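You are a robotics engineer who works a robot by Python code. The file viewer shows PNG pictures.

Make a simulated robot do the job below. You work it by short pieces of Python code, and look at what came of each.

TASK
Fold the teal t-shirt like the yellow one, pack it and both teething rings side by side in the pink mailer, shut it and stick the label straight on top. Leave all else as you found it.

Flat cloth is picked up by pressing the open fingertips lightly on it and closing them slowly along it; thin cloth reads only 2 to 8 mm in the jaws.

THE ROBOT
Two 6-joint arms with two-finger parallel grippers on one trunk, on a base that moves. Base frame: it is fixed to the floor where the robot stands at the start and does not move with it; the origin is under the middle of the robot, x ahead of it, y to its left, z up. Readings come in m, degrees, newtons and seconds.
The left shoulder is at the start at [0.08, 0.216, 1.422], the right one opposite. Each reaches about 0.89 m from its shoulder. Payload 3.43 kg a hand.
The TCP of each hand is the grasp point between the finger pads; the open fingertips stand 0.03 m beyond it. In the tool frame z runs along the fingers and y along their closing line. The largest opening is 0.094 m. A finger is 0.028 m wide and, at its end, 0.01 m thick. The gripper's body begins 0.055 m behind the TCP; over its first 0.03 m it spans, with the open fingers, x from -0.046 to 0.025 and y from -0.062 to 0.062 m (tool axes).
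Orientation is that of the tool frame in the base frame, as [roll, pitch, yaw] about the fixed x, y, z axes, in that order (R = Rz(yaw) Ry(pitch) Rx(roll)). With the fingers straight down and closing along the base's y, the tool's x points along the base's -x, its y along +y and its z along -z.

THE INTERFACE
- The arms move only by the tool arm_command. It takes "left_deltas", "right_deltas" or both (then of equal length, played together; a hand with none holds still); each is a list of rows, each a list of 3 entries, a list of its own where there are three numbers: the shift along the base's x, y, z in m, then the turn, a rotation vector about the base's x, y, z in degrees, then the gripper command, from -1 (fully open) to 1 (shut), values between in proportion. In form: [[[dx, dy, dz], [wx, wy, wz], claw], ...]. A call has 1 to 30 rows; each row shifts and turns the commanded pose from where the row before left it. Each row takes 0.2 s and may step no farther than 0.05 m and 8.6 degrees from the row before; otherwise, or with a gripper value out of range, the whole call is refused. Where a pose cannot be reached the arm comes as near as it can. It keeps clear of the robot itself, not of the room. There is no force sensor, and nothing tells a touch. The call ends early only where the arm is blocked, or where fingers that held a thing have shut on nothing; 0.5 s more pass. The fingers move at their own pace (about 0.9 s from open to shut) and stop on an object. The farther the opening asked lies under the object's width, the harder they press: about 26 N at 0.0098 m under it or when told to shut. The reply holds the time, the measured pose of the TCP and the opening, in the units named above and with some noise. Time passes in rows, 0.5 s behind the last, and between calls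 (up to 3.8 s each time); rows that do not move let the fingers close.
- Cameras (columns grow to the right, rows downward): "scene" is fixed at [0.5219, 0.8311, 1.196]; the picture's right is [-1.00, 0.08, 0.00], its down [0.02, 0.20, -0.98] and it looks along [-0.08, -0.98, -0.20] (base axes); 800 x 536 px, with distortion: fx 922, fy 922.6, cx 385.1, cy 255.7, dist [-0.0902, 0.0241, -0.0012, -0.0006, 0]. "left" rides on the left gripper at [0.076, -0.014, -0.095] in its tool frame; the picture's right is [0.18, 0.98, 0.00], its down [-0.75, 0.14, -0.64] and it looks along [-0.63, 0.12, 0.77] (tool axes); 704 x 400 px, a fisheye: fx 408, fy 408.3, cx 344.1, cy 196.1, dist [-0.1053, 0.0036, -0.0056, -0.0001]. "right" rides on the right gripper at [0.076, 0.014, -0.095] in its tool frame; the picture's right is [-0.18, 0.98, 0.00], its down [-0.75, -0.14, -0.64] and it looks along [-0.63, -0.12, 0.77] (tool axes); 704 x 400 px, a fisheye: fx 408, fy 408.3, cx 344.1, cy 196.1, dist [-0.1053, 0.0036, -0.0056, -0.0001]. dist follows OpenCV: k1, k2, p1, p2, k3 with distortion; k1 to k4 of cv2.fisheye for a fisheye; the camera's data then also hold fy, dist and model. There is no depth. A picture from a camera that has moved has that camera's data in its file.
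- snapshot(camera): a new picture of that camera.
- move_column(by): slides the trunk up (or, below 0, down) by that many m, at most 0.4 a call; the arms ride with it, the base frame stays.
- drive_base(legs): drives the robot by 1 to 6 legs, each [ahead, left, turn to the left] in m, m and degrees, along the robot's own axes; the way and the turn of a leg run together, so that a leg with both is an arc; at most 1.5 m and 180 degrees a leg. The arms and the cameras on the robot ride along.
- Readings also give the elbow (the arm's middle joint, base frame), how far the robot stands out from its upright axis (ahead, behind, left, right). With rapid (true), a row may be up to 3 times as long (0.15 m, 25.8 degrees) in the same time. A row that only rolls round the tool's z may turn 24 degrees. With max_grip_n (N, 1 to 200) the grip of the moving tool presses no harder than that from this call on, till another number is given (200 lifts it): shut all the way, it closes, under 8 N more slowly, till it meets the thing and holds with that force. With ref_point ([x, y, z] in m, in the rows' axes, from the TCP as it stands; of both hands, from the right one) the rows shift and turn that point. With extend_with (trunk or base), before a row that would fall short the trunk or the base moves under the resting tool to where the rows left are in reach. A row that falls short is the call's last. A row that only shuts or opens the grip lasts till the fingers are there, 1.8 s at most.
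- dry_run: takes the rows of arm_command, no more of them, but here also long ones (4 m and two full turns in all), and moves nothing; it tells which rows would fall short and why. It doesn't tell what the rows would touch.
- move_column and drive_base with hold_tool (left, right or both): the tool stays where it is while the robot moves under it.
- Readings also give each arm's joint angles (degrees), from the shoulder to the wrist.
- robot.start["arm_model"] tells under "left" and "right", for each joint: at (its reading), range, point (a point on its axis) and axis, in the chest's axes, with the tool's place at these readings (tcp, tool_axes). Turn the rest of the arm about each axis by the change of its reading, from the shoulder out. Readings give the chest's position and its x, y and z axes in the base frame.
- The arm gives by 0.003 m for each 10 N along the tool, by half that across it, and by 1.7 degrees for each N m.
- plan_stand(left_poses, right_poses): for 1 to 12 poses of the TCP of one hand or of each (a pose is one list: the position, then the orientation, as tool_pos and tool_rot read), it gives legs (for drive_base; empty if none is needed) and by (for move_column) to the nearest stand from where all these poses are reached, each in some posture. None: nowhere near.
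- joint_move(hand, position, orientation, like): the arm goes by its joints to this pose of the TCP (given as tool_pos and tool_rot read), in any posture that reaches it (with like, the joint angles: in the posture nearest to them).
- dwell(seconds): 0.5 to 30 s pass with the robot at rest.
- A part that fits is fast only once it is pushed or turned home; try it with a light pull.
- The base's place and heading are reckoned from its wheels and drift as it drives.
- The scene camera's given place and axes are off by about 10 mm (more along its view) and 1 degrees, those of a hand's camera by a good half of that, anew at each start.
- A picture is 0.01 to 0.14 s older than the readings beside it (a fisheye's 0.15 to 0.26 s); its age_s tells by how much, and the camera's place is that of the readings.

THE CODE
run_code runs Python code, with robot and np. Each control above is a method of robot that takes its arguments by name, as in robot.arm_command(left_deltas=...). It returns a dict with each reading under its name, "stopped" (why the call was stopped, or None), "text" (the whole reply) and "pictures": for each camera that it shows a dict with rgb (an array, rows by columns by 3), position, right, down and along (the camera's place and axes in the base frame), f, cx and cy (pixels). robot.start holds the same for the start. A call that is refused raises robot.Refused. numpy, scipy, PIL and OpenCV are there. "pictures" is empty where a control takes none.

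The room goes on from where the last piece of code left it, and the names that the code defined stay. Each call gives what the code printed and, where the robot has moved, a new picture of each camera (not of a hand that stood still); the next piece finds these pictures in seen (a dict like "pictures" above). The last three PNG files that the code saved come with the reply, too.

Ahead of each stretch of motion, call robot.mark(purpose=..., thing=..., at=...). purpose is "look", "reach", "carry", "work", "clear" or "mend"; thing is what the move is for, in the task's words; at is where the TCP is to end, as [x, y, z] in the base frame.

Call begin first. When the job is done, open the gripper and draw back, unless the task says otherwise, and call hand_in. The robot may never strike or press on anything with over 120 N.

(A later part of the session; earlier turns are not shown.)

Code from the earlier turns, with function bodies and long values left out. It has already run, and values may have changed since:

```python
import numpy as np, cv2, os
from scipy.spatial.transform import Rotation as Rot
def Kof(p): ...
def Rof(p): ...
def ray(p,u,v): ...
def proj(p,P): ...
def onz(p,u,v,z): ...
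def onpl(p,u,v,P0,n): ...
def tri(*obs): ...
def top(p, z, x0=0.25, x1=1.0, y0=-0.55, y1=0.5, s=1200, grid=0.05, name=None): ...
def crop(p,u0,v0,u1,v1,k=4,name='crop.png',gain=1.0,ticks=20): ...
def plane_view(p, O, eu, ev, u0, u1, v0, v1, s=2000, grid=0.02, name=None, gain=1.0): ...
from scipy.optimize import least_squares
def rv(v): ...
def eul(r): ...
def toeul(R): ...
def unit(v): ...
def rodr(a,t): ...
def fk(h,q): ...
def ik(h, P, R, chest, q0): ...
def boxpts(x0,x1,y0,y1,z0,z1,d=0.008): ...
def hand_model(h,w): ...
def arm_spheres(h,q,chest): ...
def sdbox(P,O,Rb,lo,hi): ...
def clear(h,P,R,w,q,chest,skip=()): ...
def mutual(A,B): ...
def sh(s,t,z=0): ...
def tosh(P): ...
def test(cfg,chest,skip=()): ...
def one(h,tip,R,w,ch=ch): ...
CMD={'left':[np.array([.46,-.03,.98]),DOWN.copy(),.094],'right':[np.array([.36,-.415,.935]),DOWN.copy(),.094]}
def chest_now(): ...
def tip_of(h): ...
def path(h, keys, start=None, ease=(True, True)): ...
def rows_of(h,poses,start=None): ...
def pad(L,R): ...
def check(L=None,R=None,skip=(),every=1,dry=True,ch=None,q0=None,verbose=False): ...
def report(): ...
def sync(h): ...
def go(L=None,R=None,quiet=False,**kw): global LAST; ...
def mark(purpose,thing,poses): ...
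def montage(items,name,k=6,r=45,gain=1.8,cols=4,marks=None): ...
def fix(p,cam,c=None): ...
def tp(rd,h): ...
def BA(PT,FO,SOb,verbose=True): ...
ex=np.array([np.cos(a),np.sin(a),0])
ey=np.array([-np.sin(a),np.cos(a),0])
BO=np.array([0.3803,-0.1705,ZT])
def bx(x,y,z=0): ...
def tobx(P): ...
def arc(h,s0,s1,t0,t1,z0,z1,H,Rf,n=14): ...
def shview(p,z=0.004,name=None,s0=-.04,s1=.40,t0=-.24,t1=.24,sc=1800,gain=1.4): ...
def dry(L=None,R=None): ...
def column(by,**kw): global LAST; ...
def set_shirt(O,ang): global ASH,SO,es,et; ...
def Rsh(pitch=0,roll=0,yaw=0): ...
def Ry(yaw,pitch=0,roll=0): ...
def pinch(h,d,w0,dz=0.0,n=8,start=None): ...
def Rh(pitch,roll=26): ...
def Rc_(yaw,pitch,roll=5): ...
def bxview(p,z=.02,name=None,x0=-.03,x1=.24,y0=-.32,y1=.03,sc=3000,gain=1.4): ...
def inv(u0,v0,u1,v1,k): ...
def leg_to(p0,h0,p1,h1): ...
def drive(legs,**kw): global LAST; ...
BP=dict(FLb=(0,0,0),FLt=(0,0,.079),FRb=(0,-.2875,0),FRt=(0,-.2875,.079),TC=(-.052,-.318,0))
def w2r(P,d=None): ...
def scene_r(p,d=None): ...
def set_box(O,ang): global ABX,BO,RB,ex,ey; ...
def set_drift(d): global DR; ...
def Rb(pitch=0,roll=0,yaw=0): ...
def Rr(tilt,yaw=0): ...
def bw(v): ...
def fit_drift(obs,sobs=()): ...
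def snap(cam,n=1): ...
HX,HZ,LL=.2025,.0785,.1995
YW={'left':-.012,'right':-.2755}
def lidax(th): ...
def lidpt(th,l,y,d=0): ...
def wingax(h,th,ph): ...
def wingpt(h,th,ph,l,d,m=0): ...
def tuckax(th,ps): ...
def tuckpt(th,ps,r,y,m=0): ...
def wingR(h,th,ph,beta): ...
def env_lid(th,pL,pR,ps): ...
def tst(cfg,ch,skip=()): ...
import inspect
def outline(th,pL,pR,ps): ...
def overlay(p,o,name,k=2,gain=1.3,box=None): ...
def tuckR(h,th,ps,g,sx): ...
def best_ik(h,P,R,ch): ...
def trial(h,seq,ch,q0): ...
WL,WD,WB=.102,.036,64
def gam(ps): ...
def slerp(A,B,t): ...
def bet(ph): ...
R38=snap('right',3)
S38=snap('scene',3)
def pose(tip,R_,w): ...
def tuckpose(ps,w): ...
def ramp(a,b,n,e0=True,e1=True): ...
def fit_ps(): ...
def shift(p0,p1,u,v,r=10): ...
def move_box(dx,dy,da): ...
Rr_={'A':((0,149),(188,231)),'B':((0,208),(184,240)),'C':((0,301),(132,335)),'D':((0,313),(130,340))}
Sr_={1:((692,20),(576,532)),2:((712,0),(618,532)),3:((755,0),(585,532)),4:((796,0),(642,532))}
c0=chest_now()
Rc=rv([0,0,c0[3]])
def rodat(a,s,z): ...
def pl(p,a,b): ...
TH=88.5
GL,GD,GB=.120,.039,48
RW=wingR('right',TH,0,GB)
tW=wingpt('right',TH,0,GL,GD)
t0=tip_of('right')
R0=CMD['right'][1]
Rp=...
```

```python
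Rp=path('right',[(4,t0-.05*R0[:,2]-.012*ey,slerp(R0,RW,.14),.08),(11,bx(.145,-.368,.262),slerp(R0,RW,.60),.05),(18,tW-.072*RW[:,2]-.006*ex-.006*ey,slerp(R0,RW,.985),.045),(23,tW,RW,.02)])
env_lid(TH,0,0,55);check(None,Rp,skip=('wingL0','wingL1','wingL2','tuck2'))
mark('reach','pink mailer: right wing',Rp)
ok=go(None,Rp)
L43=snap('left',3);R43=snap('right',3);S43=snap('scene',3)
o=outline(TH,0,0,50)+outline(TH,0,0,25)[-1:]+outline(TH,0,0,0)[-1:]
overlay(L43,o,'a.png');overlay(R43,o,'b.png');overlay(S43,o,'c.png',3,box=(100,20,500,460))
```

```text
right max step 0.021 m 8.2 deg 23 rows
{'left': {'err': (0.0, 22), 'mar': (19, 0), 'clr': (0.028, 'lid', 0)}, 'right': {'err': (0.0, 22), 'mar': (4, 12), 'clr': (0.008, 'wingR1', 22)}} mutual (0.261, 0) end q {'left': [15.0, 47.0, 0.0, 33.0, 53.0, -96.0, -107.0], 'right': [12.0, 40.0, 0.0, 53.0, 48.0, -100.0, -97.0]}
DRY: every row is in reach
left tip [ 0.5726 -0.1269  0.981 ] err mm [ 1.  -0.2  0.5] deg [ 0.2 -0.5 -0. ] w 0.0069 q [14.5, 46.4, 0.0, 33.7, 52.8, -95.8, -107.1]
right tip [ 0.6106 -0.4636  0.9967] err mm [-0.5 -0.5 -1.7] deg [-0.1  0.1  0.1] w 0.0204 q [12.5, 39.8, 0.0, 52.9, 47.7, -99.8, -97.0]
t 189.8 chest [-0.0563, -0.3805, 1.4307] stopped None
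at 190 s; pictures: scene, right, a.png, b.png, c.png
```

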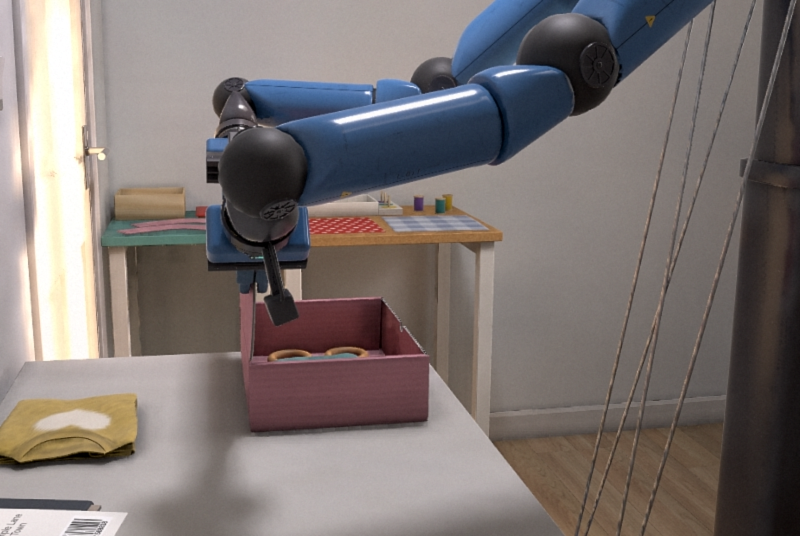

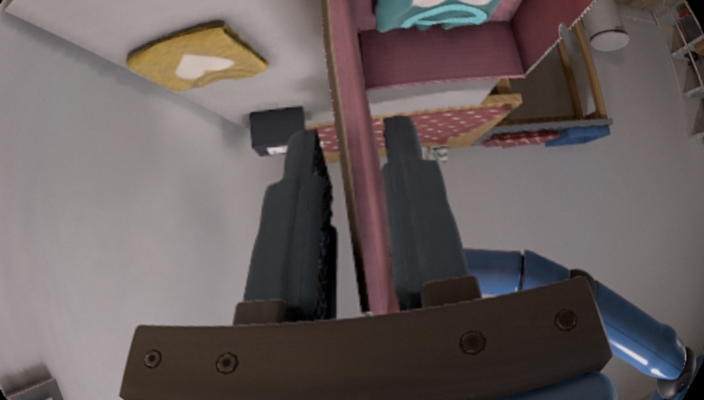

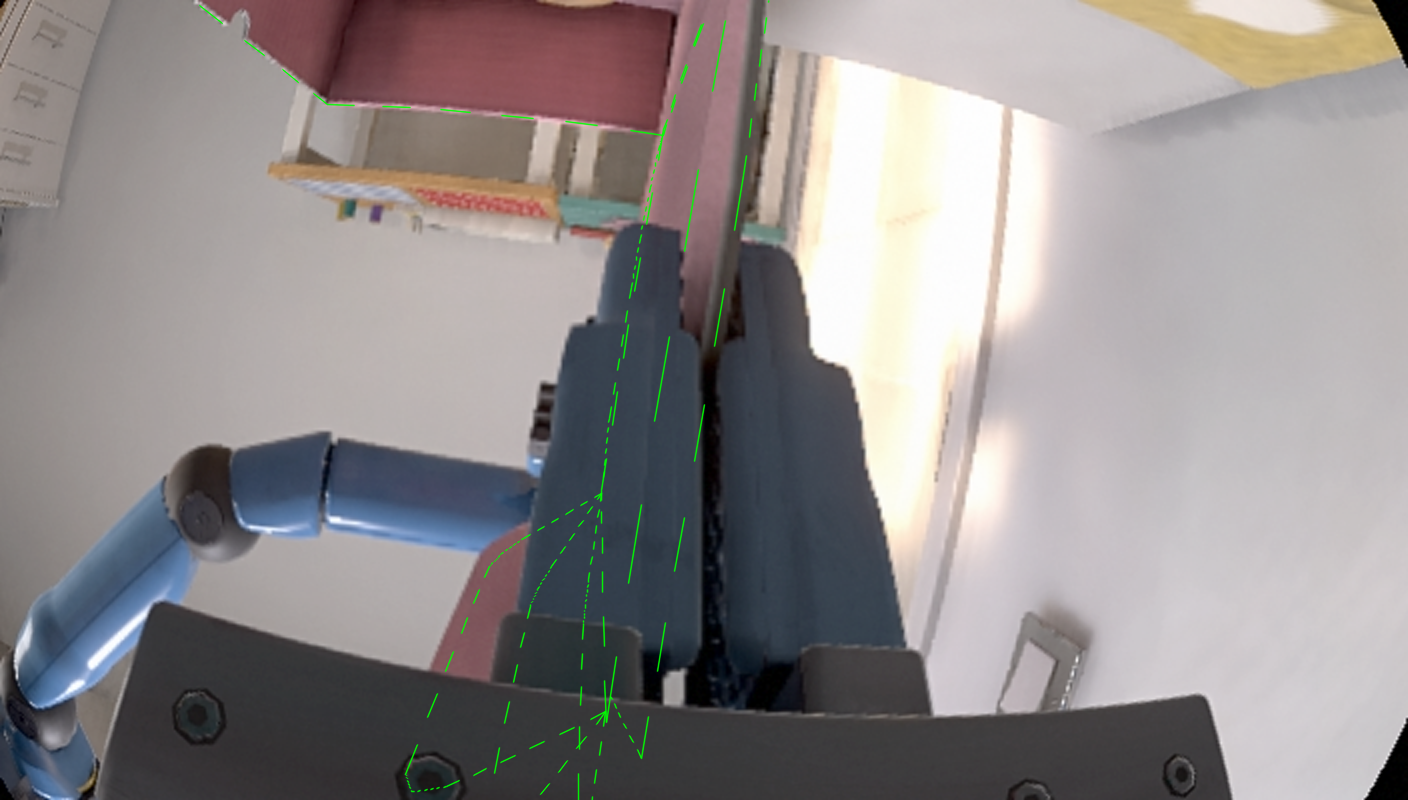

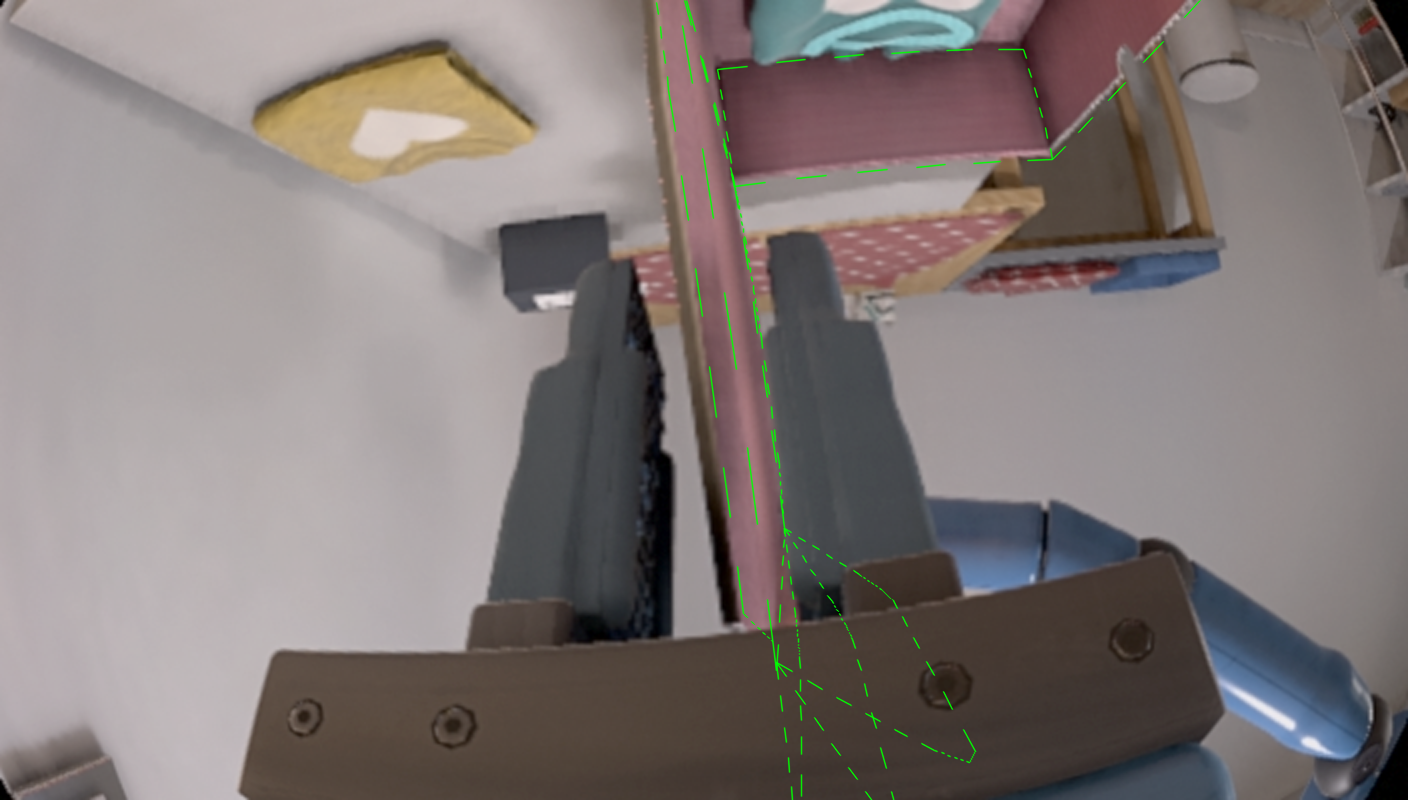

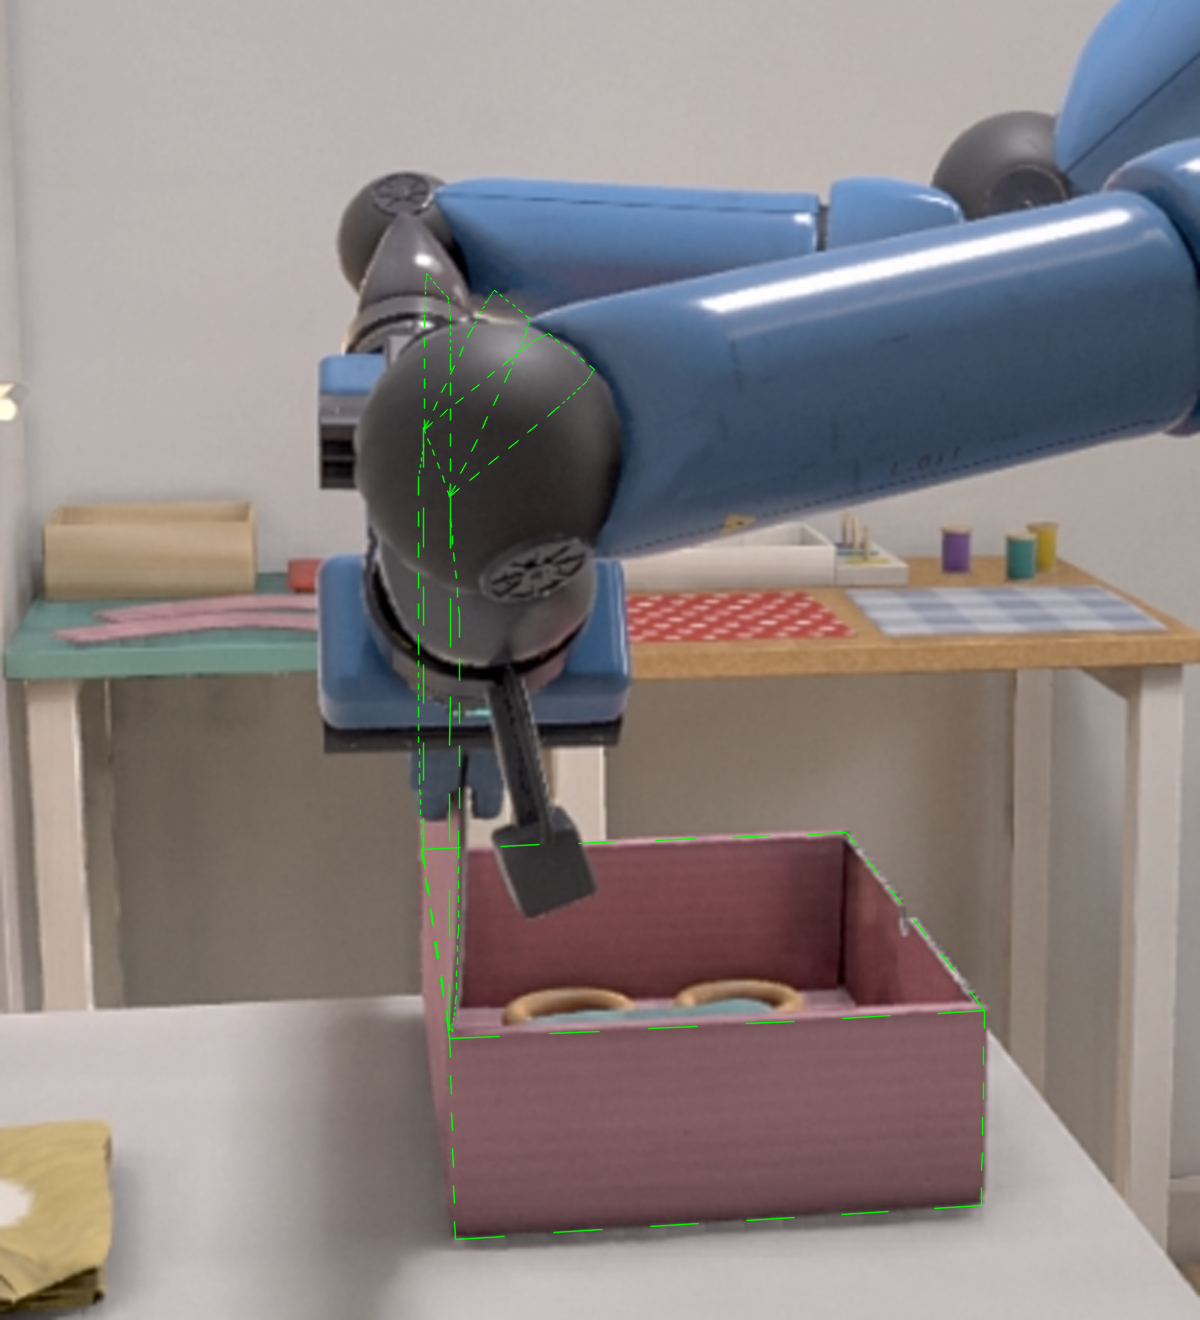

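```python
def wingpose(h,th,ph,w,l=None,d=None,b=None): return pose(wingpt(h,th,ph,l or GL,d or GD),wingR(h,th,ph,b or GB),w)
WLo=.0125
phs=np.r_[0,ramp(0,96,16)];ths=np.interp(phs,[0,96],[88.5,85]);n=len(phs)
Rp=[wingpose('right',t,p,WLo) for t,p in zip(ths,phs)]
s=np.clip((np.arange(n)-1)/7,0,1);s=s*s*(3-2*s)
Lp=[wingpose('left',t,p,WLo,WL+(GL-WL)*k,WD+(GD-WD)*k,55+(GB-55)*k) for t,p,k in zip(ths,phs,s)]
sk=('wingL0','wingL1','wingL2','wingR0','wingR1','wingR2')
env_lid(86,90,90,55);check(Lp,Rp,skip=sk,every=2,verbose=True)
```

```text
left max step 0.009 m 7.6 deg 17 rows
right max step 0.009 m 7.6 deg 17 rows
0 left [  15.   46.    0.   34.   53.  -96. -108.] 0.0 lid 0.028
0 right [  12.   40.    0.   53.   48. -100.  -97.] 0.0 lid 0.03
2 left [ 15.  37.   0.  52.  55. -95. -97.] 0.0 lid 0.027
2 right [ 13.  33.   0.  64.  49. -97. -89.] 0.0 lid 0.029
4 left [ 15.  27.   0.  71.  53. -90. -83.] 0.0 lid 0.027
4 right [ 13.  25.   0.  77.  48. -92. -78.] 0.0 lid 0.028
6 left [ 13.  18.   0.  87.  47. -84. -68.] 0.0 lid 0.027
6 right [ 11.  17.   0.  90.  44. -84. -65.] 0.0 lid 0.027
8 left [  9.  10.   0.  99.  38. -75. -52.] 0.0 lid 0.028
8 right [  7.   9.   0. 100.  36. -73. -49.] 0.0 lid 0.028
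10 left [  3.   4.   0. 106.  25. -64. -33.] 0.0 lid 0.028
10 right [  1.   3.   0. 107.  22. -63. -30.] 0.0 lid 0.028
12 left [ -5.   0.   0. 109.   8. -58. -10.] 0.0 lid 0.029
12 right [ -7.   0.   0. 109.   4. -57.  -6.] 0.0 lid 0.029
14 left [-12.   0.   0. 109.  -9. -57.  11.] 0.0 lid 0.03
14 right [-14.   0.   0. 109. -12. -58.  14.] 0.0 lid 0.03
16 left [-16.   1.   0. 108. -20. -59.  24.] 0.0 lid 0.029
16 right [-18.   1.   0. 107. -22. -60.  28.] 0.0 lid 0.029
{'left': {'err': (0.0, 16), 'mar': (19, 0), 'clr': (0.027, 'lid', 2)}, 'right': {'err': (0.0, 16), 'mar': (15, 0), 'clr': (0.027, 'lid', 6)}} mutual (0.116, 16) end q {'left': [-16.0, 1.0, 0.0, 108.0, -20.0, -59.0, 24.0], 'right': [-18.0, 1.0, 0.0, 107.0, -22.0, -60.0, 28.0]}
DRY: every row is in reach
at 190 s; pictures: scene
```

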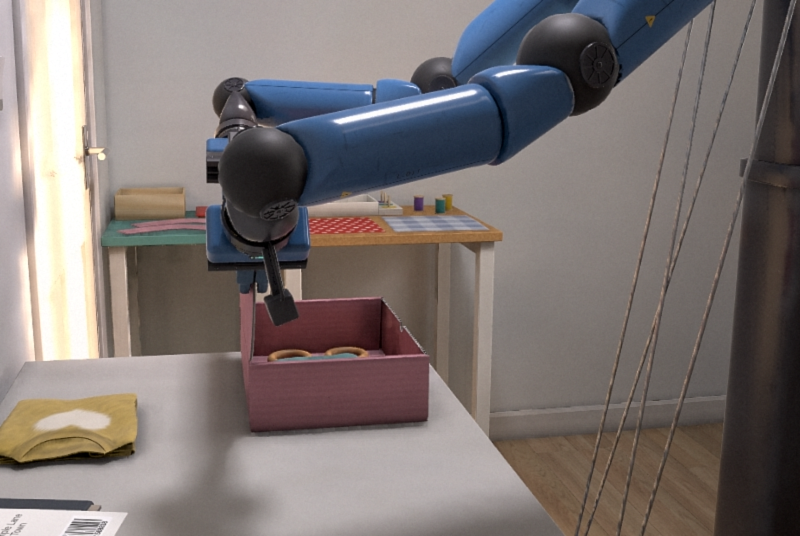

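```python
phs=np.r_[0,0,0,0,ramp(0,96,16)];ths=np.interp(phs,[0,96],[88.5,85]);n=len(phs)
Rp=[wingpose('right',t,p,WLo) for t,p in zip(ths,phs)]
s=np.clip((np.arange(n)-1)/3.5,0,1);s=s*s*(3-2*s)
Lp=[wingpose('left',t,p,WLo,WL+(GL-WL)*k,WD+(GD-WD)*k,55+(GB-55)*k) for t,p,k in zip(ths,phs,s)]
check(Lp,Rp,skip=sk,every=4)
mark('work','pink mailer: fold both wings in',Rp)
ok=go(Lp,Rp)
L44=snap('left',3);R44=snap('right',3);S44=snap('scene',3)
WO=((.002,0),(.004,.010),(.010,.023),(.020,.034),(.043,.049),(.06,.057),(.086,.068),(.168,.068),(.192,0))
def outline(th,pL,pR,ps):
    o=[[bx(0,0,.079),bx(.203,0,.079),bx(.203,-.2875,.079),bx(0,-.2875,.079),bx(0,0,.079),bx(0,0,0),bx(.203,0,0),bx(.203,0,.079)]]
    o.append([lidpt(th,0,-.012),lidpt(th,LL,-.012),lidpt(th,LL,-.2755),lidpt(th,0,-.2755),lidpt(th,0,-.012)])
    for h,p in(('left',pL),('right',pR)): o.append([wingpt(h,th,p,l,d) for l,d in WO])
    o.append([tuckpt(th,ps,r,y) for r,y in((0,-.018),(.05,-.018),(.064,-.024),(.071,-.038),(.071,-.249),(.064,-.263),(.05,-.269),(0,-.269))])
    return o
o=outline(85,94,94,55)
overlay(L44,o,'a.png');overlay(R44,o,'b.png');overlay(S44,o,'c.png',3,box=(150,60,550,460))
```

```text
left max step 0.009 m 7.6 deg 20 rows
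right max step 0.009 m 7.6 deg 20 rows
{'left': {'err': (0.0, 19), 'mar': (16, 4), 'clr': (0.027, 'lid', 8)}, 'right': {'err': (0.0, 19), 'mar': (15, 0), 'clr': (0.027, 'lid', 8)}} mutual (0.116, 19) end q {'left': [-16.0, 1.0, 0.0, 108.0, -20.0, -59.0, 24.0], 'right': [-18.0, 1.0, 0.0, 107.0, -22.0, -60.0, 28.0]}
DRY: every row is in reach
left tip [ 0.5311 -0.1719  0.9943] err mm [ 0.2  0.1 -0.3] deg [-0. -0. -0.] w 0.0124 q [-16.1, 1.0, 0.0, 107.8, -19.5, -59.1, 24.0]
right tip [ 0.56   -0.4268  0.9935] err mm [-0.6 -1.2 -1.1] deg [ 0.1 -0.   0.1] w 0.0128 q [-18.2, 1.0, 0.0, 107.5, -22.1, -60.0, 27.3]
t 194.3 chest [-0.0561, -0.3801, 1.4307] stopped None
at 194 s; pictures: scene, right, left, a.png, b.png, c.png
```

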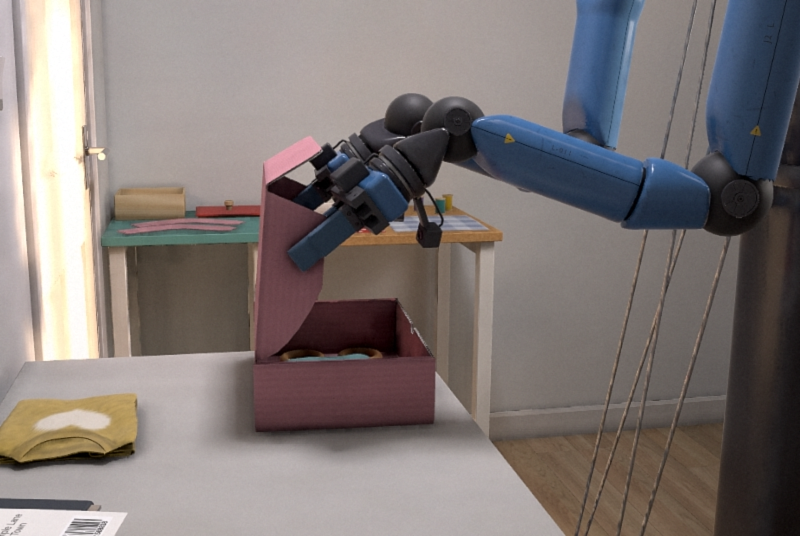

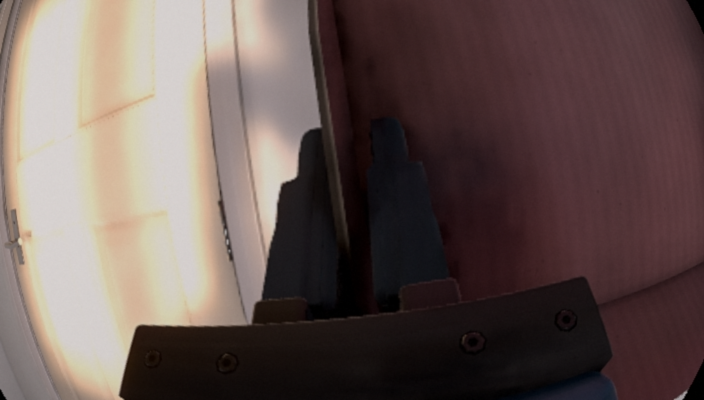

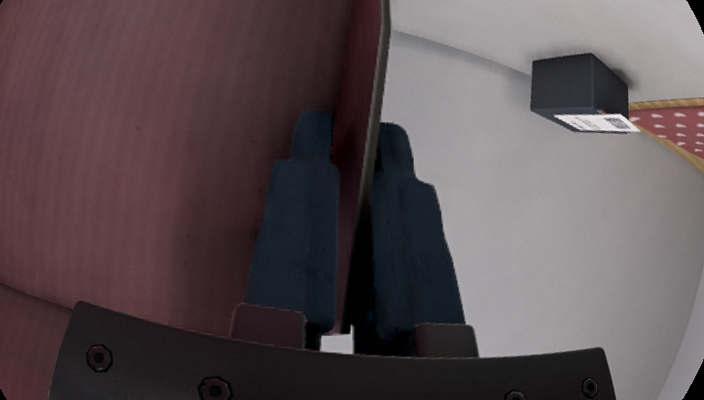

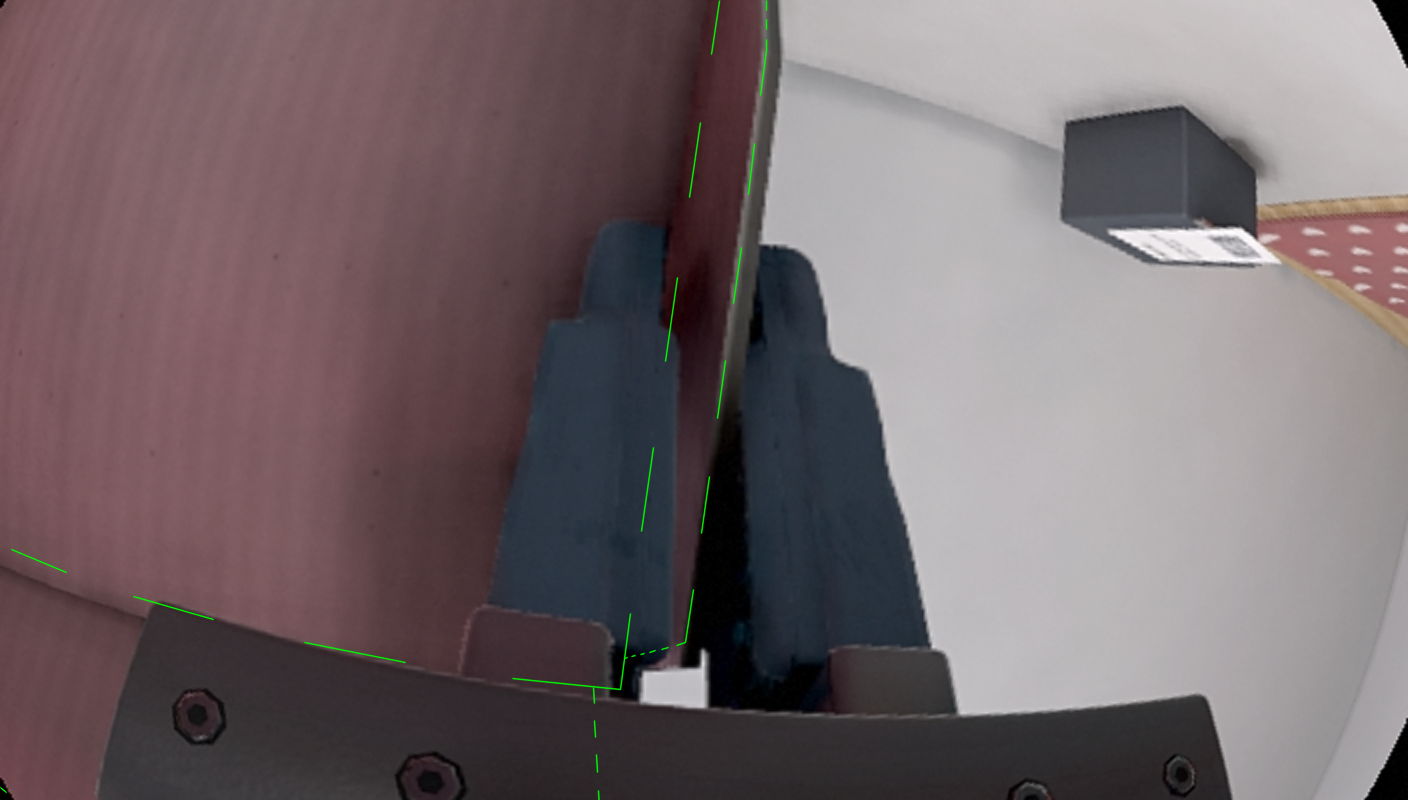

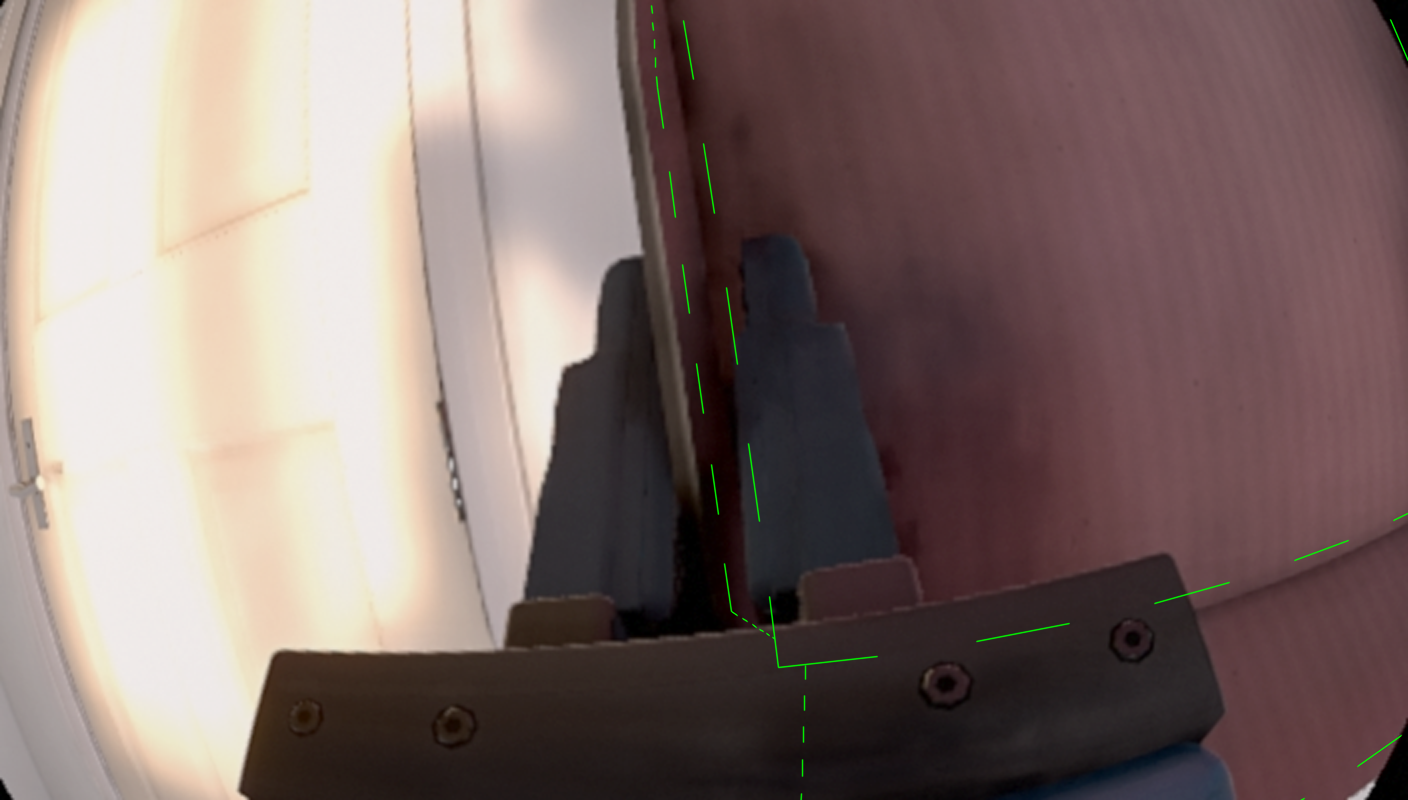

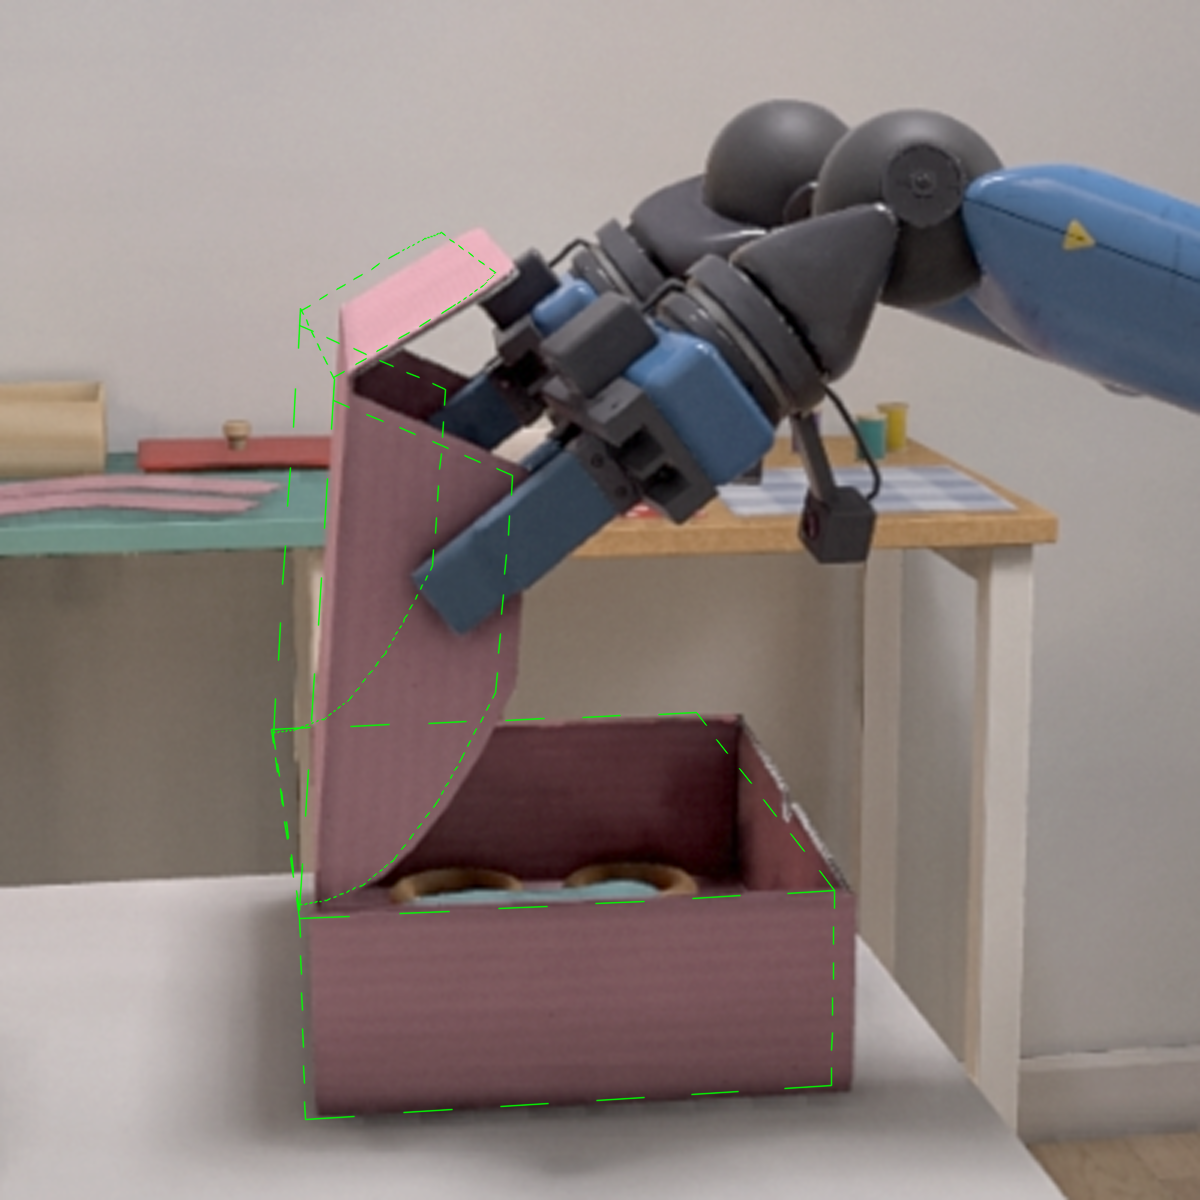

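```python
S44=snap('scene',8)
montage([(S44,434,423),(S44,435,357),(S44,256,431),(S44,256,363),(S44,397,299),(S44,320,152),(S44,266,184),(S44,264,163)],'a.png',k=11,r=16,gain=1.8)
crop(S44,250,125,380,310,7,'b.png',1.8,10)
```

```text
at 194 s; pictures: a.png, b.png
```

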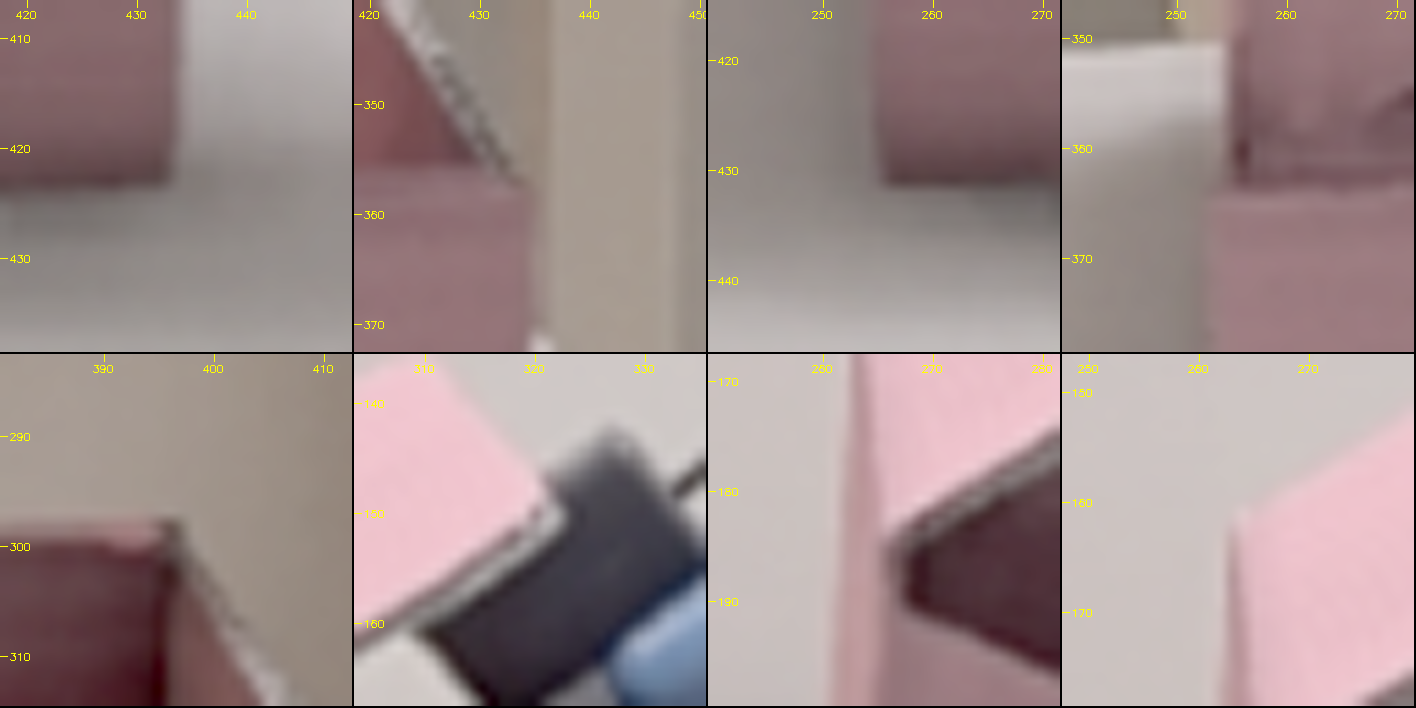

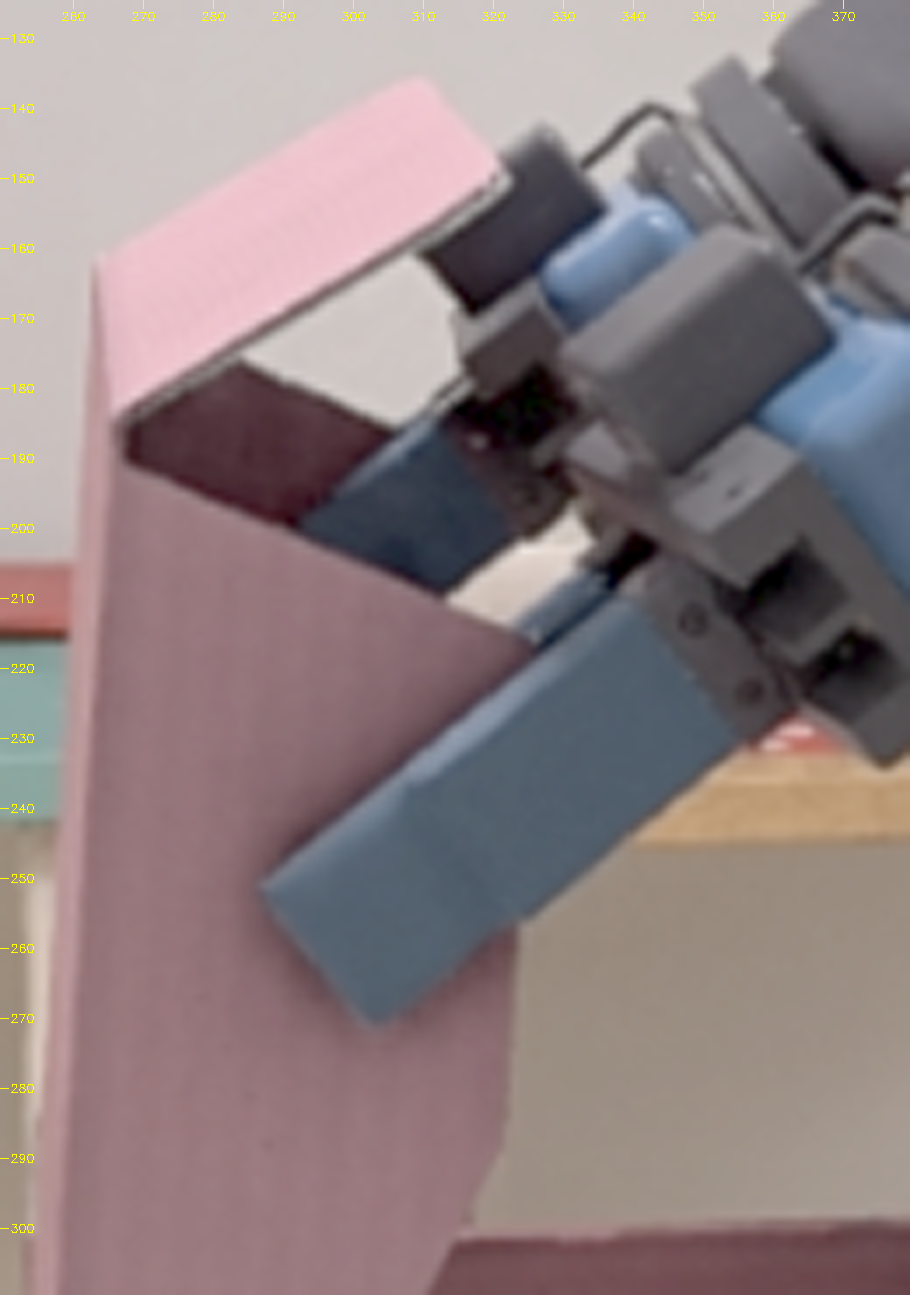

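```python
def fit_box(pts,lines,x0,free=None,wv=1.0):
    # x = dx,dy,da,th,pL,pR,ps ; pts: (pic,f(x)->X,uv) ; lines: (pic,f(x)->(A,B),[uv..])
    O,A=BO.copy(),ABX;x0=np.array(x0,float);free=list(range(7)) if free is None else free
    def res(z):
        x=x0.copy();x[free]=z
        set_box(O,A);set_box(bx(x[0],x[1],0),A+x[2]);r=[]
        for p,f,uv in pts: r+=list(proj(p,f(x))[0]-uv)
        for p,f,uvs in lines:
            a,b=f(x);n=np.cross(a-p['position'],b-p['position']);n/=np.linalg.norm(n)
            r+=[p['f']*(ray(p,*uv)[1]@n) for uv in uvs]
        set_box(O,A);return np.array(r)
    s=least_squares(res,x0[free],x_scale=np.array([.002,.002,.5,1,2,2,2])[free],loss='soft_l1')
    x=x0.copy();x[free]=s.x;print('fit',x.round(4),'\nres',res(s.x).round(1));return x
bp=lambda k:(lambda x:bx(*BP[k]))
pts=[(S44,bp('FLb'),(433.3,423.2)),(S44,bp('FLt'),(434.8,357.8)),(S44,bp('BLb'),(255.5,431.4)),(S44,bp('BLt'),(253.3,364)),(S44,bp('FRt'),(397,297.7)),
 (S44,lambda x:lidpt(x[3],LL,-.013),(266,185)),(S44,lambda x:lidpt(x[3],LL,-.2755),(263.5,162.5)),(S44,lambda x:tuckpt(x[3],x[6],.071,-.038),(322,149.5)),(S44,lambda x:tuckpt(x[3],x[6],.071,-.249),(310.5,136)),
 (S44,lambda x:wingpt('left',x[3],x[4],.086,.068),(322,288.5))]
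lines=[(L44,lambda x:(lidpt(x[3],LL,-.013,.0015),lidpt(x[3],LL,-.27,.0015)),[(0,283),(70,309)]),(R44,lambda x:(lidpt(x[3],LL,-.013,.0015),lidpt(x[3],LL,-.27,.0015)),[(600,304),(700,265)]),
 (L44,lambda x:(wingpt('left',x[3],x[4],.086,.068),wingpt('left',x[3],x[4],.168,.068)),[(386,30),(366,190)]),(R44,lambda x:(wingpt('right',x[3],x[5],.086,.068),wingpt('right',x[3],x[5],.168,.068)),[(314,35),(344,240)]),
 (L44,lambda x:(lidpt(x[3],0,-.0135,.0015),lidpt(x[3],LL,-.0135,.0015)),[(352,10),(334,105)]),(R44,lambda x:(lidpt(x[3],0,-.274,.0015),lidpt(x[3],LL,-.274,.0015)),[(334,10),(352,125)])]
x=fit_box(pts,lines,[-.007,.003,-3,85,94,94,55])
O_,A_=BO.copy(),ABX;move_box(*x[:3]);o=outline(*x[3:])
overlay(L44,o,'a.png',gain=2);overlay(R44,o,'b.png',gain=2);overlay(S44,o,'c.png',3,box=(150,60,550,460))
for h in CMD:
    Lx,W,M=wingax(h,x[3],x[4 if h=='left' else 5]);v=tip_of(h)-lidpt(x[3],0,YW[h]);z=CMD[h][1]
    print(h,'l,d,m',np.round([v@Lx,v@W,v@M],4),'tool y in wing',np.round([z[:,1]@Lx,z[:,1]@W,z[:,1]@M],3))
```

```text
fit [-5.60000e-03  7.50000e-03 -2.88470e+00  8.54197e+01  9.52720e+01
  9.32082e+01  5.50642e+01] 
res [-0.5  0.  -0.8  0.4  0.9 -0.1  1.2  0.7 -0.8  0.1 -0.4  0.5 -0.3 -0.4
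 -1.9  0.5 -1.4  0.7 -2.1  0.9  0.9  0.7  2.5  0.1  0.1 -0.1  0.3 -0.3
  0.3  3.5 -1.1 -0.6]
left l,d,m [0.1192 0.0333 0.0005] tool y in wing [ 0.003  0.063 -0.998]
right l,d,m [0.1182 0.0206 0.0038] tool y in wing [0.005 0.001 1.   ]
at 194 s; pictures: a.png, b.png, c.png
```

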